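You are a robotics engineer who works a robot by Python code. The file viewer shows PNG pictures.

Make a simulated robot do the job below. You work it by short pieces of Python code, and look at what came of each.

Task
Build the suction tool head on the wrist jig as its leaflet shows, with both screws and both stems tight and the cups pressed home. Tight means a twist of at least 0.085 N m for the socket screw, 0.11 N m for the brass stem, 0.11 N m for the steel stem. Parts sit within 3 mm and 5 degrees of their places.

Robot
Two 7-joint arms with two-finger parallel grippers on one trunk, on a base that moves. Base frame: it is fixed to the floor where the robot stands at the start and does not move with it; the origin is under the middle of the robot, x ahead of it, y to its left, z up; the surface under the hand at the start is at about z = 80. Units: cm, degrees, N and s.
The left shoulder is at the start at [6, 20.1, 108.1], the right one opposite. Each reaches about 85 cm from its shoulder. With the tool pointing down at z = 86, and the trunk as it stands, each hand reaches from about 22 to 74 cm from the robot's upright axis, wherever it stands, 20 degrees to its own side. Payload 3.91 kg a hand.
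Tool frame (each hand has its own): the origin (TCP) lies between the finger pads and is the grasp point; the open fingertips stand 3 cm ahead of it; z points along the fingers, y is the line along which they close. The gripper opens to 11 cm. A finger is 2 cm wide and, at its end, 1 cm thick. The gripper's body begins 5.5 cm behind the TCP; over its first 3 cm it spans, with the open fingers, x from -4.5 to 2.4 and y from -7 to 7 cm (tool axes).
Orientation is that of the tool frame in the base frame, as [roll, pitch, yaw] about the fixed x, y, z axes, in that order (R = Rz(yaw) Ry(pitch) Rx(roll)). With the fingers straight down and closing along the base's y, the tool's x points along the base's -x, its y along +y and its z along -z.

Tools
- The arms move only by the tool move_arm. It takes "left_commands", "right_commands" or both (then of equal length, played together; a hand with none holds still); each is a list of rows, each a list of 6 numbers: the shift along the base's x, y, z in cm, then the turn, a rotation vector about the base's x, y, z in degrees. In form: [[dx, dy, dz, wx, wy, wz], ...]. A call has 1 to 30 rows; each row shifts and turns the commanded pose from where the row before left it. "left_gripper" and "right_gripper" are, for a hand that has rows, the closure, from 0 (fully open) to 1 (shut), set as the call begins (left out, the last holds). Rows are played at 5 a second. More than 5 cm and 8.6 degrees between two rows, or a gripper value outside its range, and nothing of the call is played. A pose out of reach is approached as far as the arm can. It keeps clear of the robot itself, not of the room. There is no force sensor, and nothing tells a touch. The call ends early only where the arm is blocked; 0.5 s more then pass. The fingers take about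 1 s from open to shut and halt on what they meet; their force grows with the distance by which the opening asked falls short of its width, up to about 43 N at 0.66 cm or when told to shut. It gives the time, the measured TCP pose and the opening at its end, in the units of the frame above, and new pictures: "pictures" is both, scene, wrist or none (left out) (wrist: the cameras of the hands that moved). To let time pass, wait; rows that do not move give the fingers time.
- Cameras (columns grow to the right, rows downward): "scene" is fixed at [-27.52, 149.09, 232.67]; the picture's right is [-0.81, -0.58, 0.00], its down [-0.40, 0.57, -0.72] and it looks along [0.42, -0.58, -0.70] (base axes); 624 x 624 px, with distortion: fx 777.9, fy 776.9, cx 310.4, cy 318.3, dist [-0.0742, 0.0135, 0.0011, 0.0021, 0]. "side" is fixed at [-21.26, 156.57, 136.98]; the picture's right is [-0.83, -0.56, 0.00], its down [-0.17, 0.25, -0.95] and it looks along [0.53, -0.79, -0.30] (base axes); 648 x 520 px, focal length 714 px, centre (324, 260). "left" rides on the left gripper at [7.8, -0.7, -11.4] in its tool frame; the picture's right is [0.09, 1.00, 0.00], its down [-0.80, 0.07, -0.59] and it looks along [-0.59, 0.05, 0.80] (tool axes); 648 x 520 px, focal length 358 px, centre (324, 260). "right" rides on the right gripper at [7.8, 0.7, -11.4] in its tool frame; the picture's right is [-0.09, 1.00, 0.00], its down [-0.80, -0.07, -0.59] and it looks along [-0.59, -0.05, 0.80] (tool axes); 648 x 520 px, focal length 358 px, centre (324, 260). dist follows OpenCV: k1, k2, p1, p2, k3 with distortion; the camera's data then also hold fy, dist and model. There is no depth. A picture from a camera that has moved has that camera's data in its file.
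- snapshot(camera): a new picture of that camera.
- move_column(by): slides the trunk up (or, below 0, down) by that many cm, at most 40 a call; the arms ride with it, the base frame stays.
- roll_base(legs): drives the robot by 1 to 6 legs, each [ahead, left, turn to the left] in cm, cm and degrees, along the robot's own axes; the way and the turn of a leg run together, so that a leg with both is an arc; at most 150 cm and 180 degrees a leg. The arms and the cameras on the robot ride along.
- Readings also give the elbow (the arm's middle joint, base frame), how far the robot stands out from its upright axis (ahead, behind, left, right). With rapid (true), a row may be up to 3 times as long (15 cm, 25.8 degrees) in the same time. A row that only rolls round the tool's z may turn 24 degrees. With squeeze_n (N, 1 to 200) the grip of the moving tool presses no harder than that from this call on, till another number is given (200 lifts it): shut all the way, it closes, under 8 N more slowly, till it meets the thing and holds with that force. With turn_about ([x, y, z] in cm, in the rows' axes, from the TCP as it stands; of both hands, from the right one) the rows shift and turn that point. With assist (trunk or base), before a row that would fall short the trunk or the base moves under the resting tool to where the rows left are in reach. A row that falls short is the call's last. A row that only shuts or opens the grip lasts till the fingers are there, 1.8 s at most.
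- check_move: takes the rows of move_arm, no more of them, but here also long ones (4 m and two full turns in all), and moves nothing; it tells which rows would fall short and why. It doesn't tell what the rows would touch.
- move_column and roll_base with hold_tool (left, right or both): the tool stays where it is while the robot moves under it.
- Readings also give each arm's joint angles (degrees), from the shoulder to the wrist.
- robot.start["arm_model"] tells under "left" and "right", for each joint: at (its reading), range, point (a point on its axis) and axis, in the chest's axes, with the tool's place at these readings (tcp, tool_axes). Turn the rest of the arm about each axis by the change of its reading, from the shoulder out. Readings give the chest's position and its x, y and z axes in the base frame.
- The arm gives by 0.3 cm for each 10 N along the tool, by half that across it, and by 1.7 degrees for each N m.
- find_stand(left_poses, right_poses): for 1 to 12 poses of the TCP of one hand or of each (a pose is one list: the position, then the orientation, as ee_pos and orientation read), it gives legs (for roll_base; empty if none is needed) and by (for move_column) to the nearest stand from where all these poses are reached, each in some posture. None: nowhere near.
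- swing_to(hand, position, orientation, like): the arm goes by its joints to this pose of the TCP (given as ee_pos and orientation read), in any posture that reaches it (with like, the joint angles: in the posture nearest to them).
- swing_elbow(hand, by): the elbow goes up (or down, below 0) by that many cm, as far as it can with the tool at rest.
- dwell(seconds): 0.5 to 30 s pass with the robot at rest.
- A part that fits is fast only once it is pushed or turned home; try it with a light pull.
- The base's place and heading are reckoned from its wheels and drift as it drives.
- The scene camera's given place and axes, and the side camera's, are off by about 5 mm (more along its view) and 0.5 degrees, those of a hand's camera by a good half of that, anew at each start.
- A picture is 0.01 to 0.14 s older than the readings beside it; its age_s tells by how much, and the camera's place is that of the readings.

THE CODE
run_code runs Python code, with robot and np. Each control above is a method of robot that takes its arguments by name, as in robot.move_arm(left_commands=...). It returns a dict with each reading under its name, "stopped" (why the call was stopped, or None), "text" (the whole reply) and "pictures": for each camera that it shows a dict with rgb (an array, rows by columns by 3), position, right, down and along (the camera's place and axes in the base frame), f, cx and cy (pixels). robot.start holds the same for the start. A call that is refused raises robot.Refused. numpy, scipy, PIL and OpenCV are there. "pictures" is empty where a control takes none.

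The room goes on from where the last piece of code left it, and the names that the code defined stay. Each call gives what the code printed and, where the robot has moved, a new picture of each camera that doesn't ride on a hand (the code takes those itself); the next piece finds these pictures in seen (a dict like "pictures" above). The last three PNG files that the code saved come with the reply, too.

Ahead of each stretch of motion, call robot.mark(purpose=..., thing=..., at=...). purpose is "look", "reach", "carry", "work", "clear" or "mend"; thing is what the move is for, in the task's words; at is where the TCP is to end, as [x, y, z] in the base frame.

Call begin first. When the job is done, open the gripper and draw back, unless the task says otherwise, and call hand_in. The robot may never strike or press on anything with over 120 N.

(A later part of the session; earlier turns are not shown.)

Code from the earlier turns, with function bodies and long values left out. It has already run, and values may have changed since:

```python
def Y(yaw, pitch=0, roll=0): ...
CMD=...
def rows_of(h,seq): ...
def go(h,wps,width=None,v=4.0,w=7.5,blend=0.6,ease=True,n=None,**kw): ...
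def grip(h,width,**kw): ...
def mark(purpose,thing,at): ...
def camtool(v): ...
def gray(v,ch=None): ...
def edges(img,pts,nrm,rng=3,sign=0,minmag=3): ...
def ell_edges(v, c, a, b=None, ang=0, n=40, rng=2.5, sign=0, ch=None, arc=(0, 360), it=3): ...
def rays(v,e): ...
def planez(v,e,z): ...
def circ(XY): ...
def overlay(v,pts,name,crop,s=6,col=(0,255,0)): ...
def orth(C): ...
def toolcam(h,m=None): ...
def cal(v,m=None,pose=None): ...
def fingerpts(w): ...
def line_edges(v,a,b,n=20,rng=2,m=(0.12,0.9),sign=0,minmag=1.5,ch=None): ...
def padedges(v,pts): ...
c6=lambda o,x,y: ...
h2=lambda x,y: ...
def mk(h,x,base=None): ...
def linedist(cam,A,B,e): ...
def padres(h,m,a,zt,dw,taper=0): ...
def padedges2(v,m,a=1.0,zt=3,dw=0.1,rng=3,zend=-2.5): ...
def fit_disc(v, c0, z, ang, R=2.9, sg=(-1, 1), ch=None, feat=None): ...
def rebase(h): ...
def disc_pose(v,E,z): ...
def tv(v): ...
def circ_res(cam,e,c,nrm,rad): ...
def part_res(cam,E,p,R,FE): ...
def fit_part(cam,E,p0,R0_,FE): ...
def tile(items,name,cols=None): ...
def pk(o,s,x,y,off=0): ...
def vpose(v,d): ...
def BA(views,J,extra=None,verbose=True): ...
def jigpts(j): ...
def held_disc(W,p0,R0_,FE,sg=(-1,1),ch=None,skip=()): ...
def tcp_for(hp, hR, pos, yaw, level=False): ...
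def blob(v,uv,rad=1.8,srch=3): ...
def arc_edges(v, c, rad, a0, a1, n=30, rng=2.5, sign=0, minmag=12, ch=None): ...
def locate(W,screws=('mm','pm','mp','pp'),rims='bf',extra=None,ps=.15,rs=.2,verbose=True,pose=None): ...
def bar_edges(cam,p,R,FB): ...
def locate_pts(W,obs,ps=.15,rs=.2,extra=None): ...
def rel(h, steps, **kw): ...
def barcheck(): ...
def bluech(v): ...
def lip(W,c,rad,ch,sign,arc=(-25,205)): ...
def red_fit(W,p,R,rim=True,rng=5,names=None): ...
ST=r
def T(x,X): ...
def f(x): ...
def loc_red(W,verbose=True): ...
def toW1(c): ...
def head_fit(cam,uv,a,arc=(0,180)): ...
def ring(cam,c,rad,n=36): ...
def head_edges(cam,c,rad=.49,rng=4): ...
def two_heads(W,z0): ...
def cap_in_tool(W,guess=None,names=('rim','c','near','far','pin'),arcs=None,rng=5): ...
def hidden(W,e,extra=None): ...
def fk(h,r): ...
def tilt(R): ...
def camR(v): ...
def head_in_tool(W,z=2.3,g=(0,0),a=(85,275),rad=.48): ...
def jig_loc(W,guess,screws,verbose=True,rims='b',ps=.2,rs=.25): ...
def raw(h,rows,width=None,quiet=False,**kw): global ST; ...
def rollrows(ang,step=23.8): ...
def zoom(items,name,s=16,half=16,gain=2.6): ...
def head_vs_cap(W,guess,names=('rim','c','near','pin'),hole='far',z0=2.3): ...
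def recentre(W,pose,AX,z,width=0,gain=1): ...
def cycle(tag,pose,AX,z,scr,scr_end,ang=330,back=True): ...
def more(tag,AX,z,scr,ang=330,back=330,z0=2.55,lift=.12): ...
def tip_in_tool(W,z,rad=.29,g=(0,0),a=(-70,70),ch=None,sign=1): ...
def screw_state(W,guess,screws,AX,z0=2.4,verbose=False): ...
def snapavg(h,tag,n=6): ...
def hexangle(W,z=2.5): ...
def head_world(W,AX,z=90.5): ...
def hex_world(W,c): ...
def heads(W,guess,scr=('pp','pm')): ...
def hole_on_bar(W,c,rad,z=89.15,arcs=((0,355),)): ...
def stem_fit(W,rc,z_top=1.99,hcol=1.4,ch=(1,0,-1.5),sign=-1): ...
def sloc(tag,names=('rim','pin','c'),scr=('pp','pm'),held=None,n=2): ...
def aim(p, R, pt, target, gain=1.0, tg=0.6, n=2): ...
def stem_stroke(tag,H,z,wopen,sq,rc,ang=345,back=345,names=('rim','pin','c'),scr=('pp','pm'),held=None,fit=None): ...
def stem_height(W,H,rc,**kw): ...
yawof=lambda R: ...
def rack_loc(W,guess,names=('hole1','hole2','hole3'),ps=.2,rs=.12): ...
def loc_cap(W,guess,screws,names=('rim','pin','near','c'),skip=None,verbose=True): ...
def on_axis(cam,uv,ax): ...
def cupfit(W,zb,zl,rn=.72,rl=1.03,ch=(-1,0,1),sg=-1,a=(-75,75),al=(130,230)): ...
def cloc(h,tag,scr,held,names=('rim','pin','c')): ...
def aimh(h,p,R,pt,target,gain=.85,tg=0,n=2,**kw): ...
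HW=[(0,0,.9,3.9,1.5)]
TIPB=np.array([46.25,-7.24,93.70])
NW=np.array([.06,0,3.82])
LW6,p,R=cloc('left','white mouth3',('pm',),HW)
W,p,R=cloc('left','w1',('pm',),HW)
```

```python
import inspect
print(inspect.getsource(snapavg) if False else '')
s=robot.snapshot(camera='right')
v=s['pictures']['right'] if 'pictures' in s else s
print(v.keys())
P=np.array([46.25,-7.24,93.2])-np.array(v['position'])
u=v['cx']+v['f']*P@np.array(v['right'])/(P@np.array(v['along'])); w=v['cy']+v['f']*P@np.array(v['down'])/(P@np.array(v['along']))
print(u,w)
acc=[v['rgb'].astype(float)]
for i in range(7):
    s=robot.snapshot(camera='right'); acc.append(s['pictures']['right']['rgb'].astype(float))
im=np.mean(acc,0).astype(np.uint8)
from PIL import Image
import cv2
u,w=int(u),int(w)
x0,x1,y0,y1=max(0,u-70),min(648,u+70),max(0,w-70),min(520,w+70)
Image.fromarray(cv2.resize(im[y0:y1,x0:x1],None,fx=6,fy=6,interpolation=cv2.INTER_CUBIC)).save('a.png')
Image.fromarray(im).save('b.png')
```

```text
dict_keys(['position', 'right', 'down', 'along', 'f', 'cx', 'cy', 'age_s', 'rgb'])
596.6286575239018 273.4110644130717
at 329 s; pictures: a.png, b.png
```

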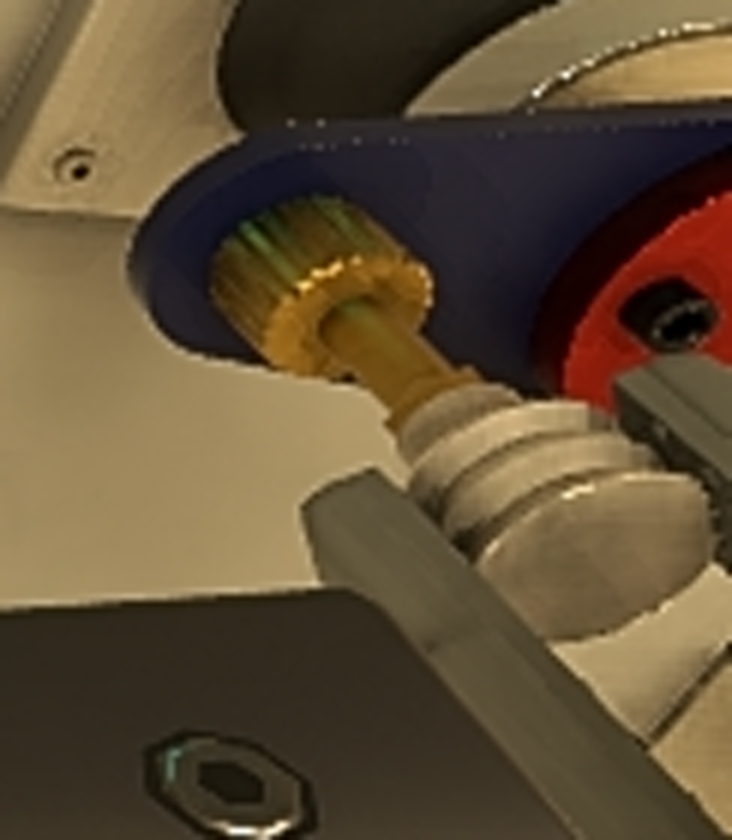

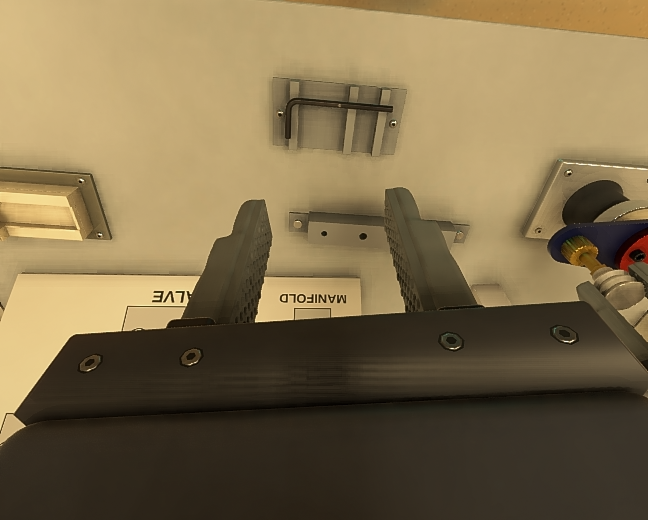

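```python
mark('work','white cup',[46.26,-7.24,97.0])
r=raw('left',[[0,0,.55,0,0,0]]*2)
W,p,R=cloc('left','w2',('pm',),HW); print(p, p+R.apply(NW), CMD['left'][0])
```

```text
left t 329.9 pos [46.2  -7.24 96.91] err [ 0.03  0.04 -0.21] rot err [ 0.26 -0.08  0.05] w 2.5 q [3.1, 42.5, 36.6, 99.9, -47.6, 64.6, -84.7]
tcp [46.276, -7.239, 97.013] tilt [0.33 0.02] cap [45.986, -0.476, 272.364] {'rim': 72, 'pin': 30, 'c': 30}
[46.28 -7.24 97.01] [46.34 -7.2  93.19] [46.17 -7.28 97.12]
at 330 s; pictures: scene, side
```

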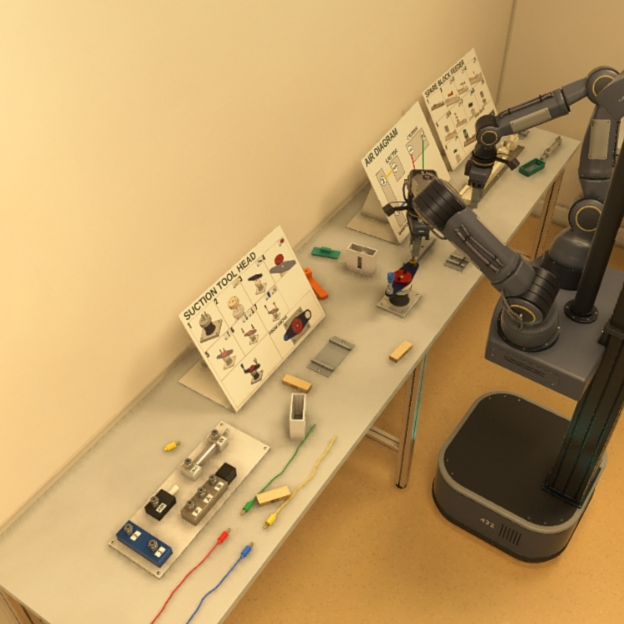

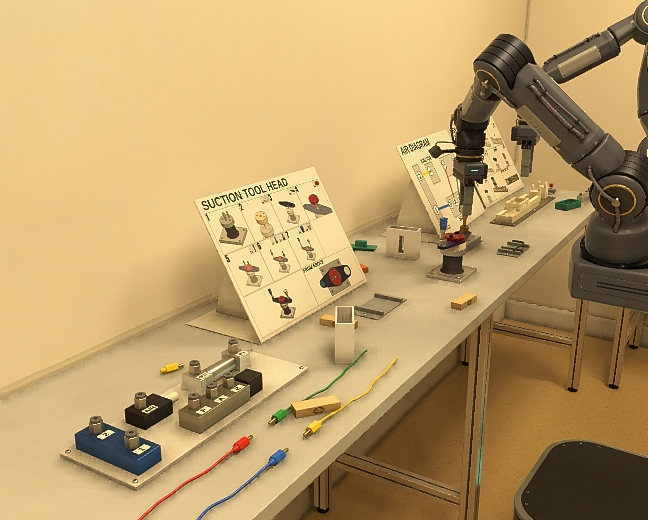

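```python
mark('clear','white cup',[42,18,106])
raw('left',[[0,0,-.2,0,0,0]],width=5.5)
grip('left',5.5)
print(CMD['left'][0])
p=CMD['left'][0]
r=go('left',[(np.array([p[0],p[1],103.5]),Y(218)),(np.array([42,18,106.]),Y(200))])
```

```text
left t 330.6 pos [46.09 -7.35 96.87] err [-0.08 -0.07 -0.05] rot err [ 0.26 -0.08 -0.05] w 5.48 q [3.0, 42.7, 36.4, 100.3, -47.8, 64.1, -84.3]
left t 330.9 pos [46.1  -7.34 96.89] err [-0.07 -0.06 -0.03] rot err [ 0.26 -0.08  0.15] w 5.48 q [3.1, 42.7, 36.4, 100.3, -47.8, 64.1, -84.3]
[46.17 -7.28 96.92]
left t 334.2 pos [ 41.94  17.87 105.94] err [-0.06 -0.13 -0.06] rot err [ 0.29 -0.21  0.  ] w 5.48 q [44.8, 12.6, 43.8, 103.3, -31.2, 69.7, -149.9]
at 334 s; pictures: scene, side
```

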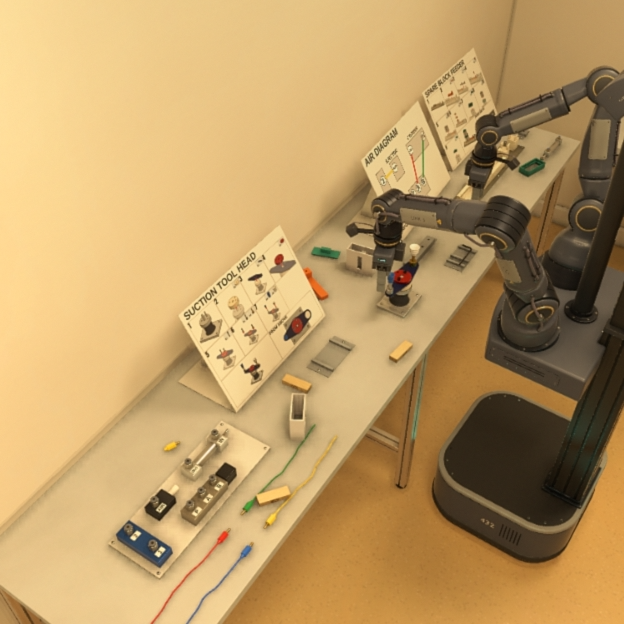

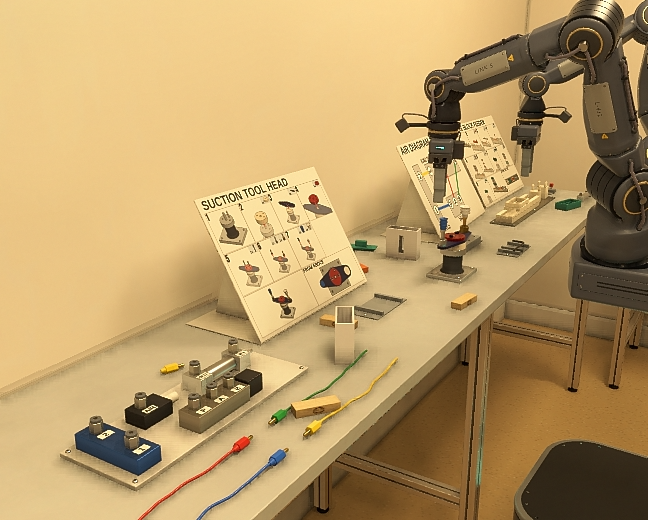

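```python
def avg(cam,n=8):
    acc=[]
    for i in range(n):
        s=robot.snapshot(camera=cam); v=s['pictures'][cam]; acc.append(v['rgb'].astype(float))
    return np.mean(acc,0).astype(np.uint8),v
L,vl=avg('left'); Rr,vr=avg('right'); S,vs=avg('side',12); Sc,vc=avg('scene',12)
Image.fromarray(np.hstack([L,Rr])).save('a.png')
def cr(im,x0,y0,x1,y1,s): return cv2.resize(im[y0:y1,x0:x1],None,fx=s,fy=s,interpolation=cv2.INTER_CUBIC)
Image.fromarray(np.hstack([cr(S,405,190,505,290,7),cr(Sc,355,225,455,325,7)])).save('b.png')
Image.fromarray(cr(S,190,160,375,345,6)).save('c.png')
```

```text
at 334 s; pictures: a.png, b.png, c.png
```

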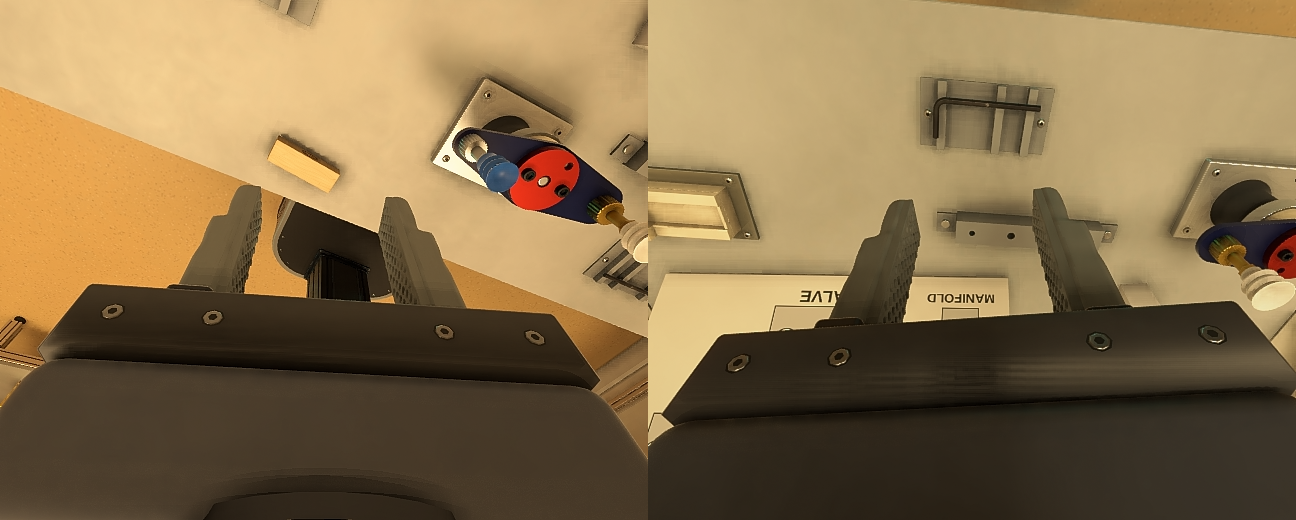

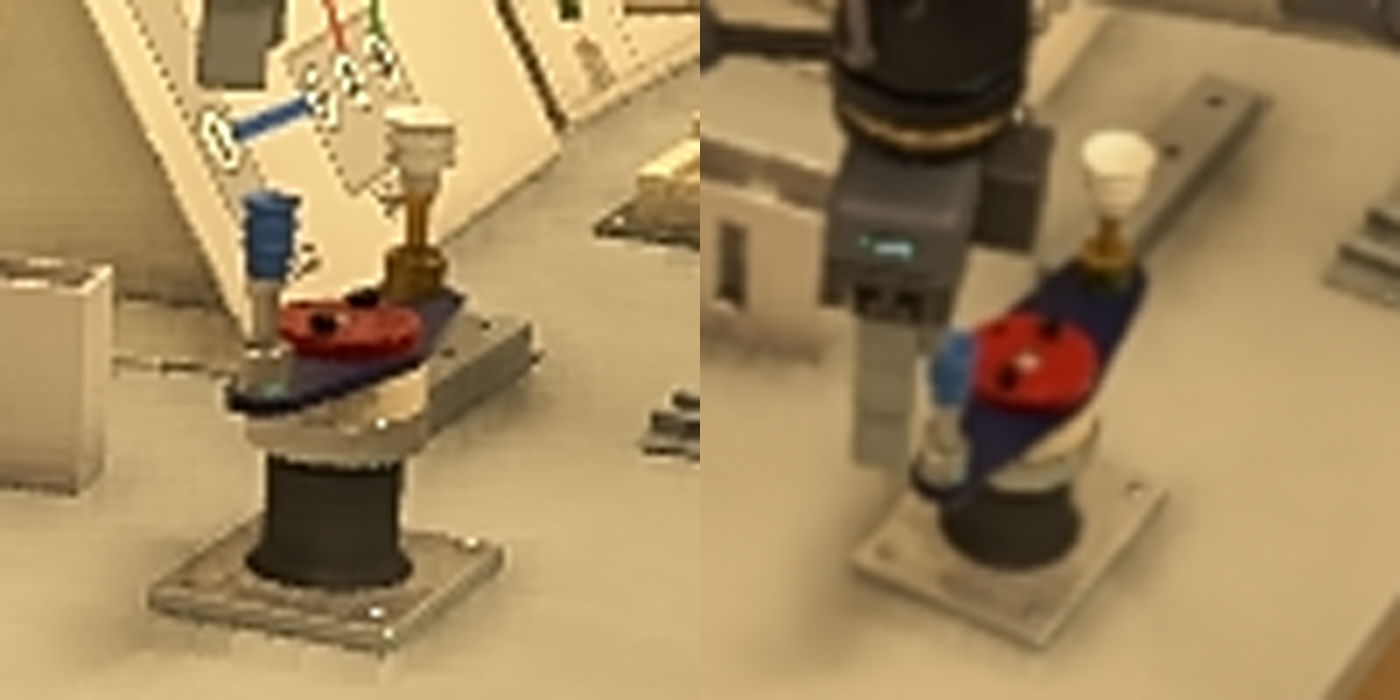

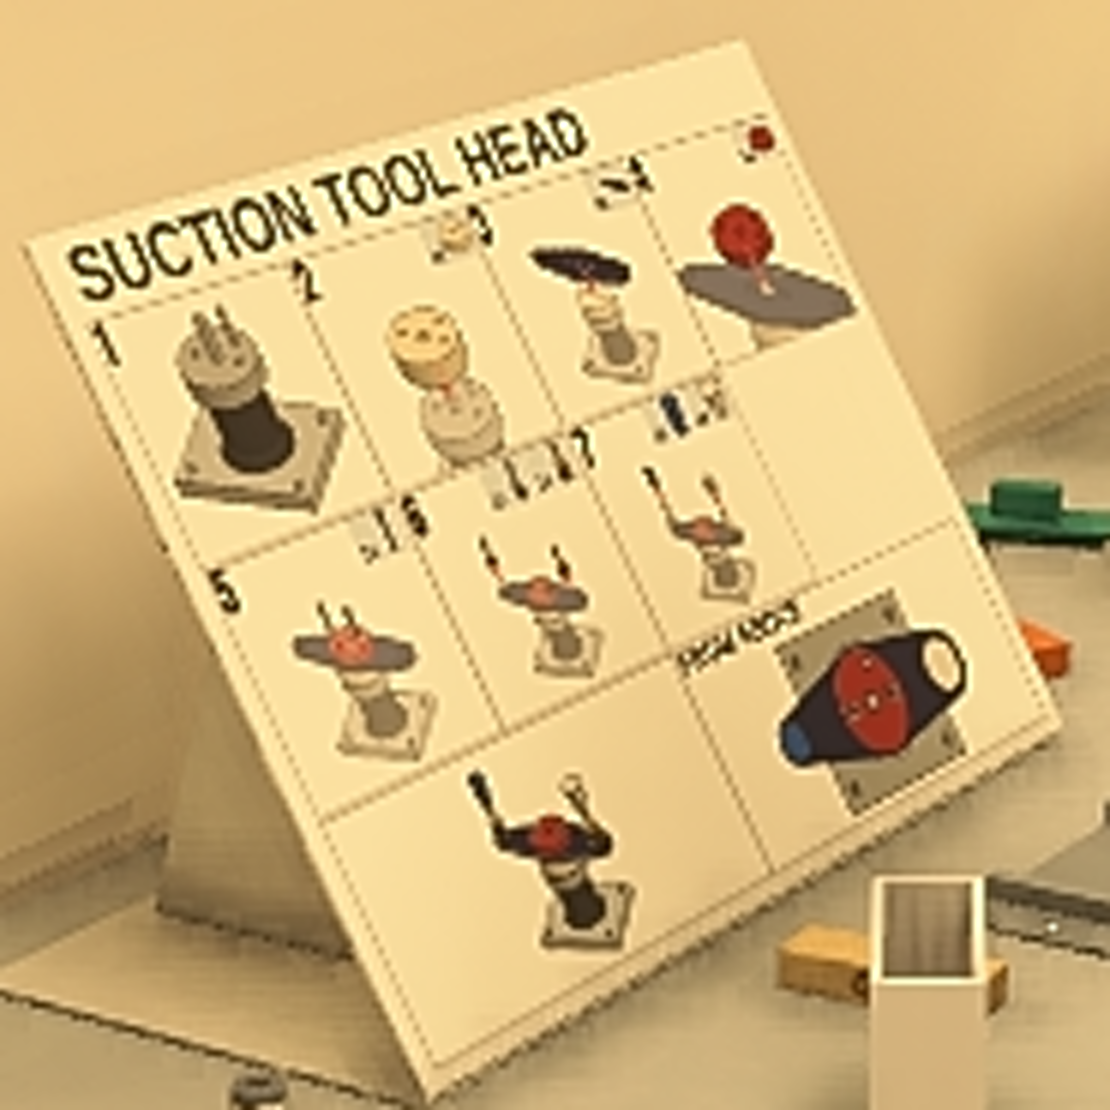

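Request:
hand_in()

```text
Handed in.
```

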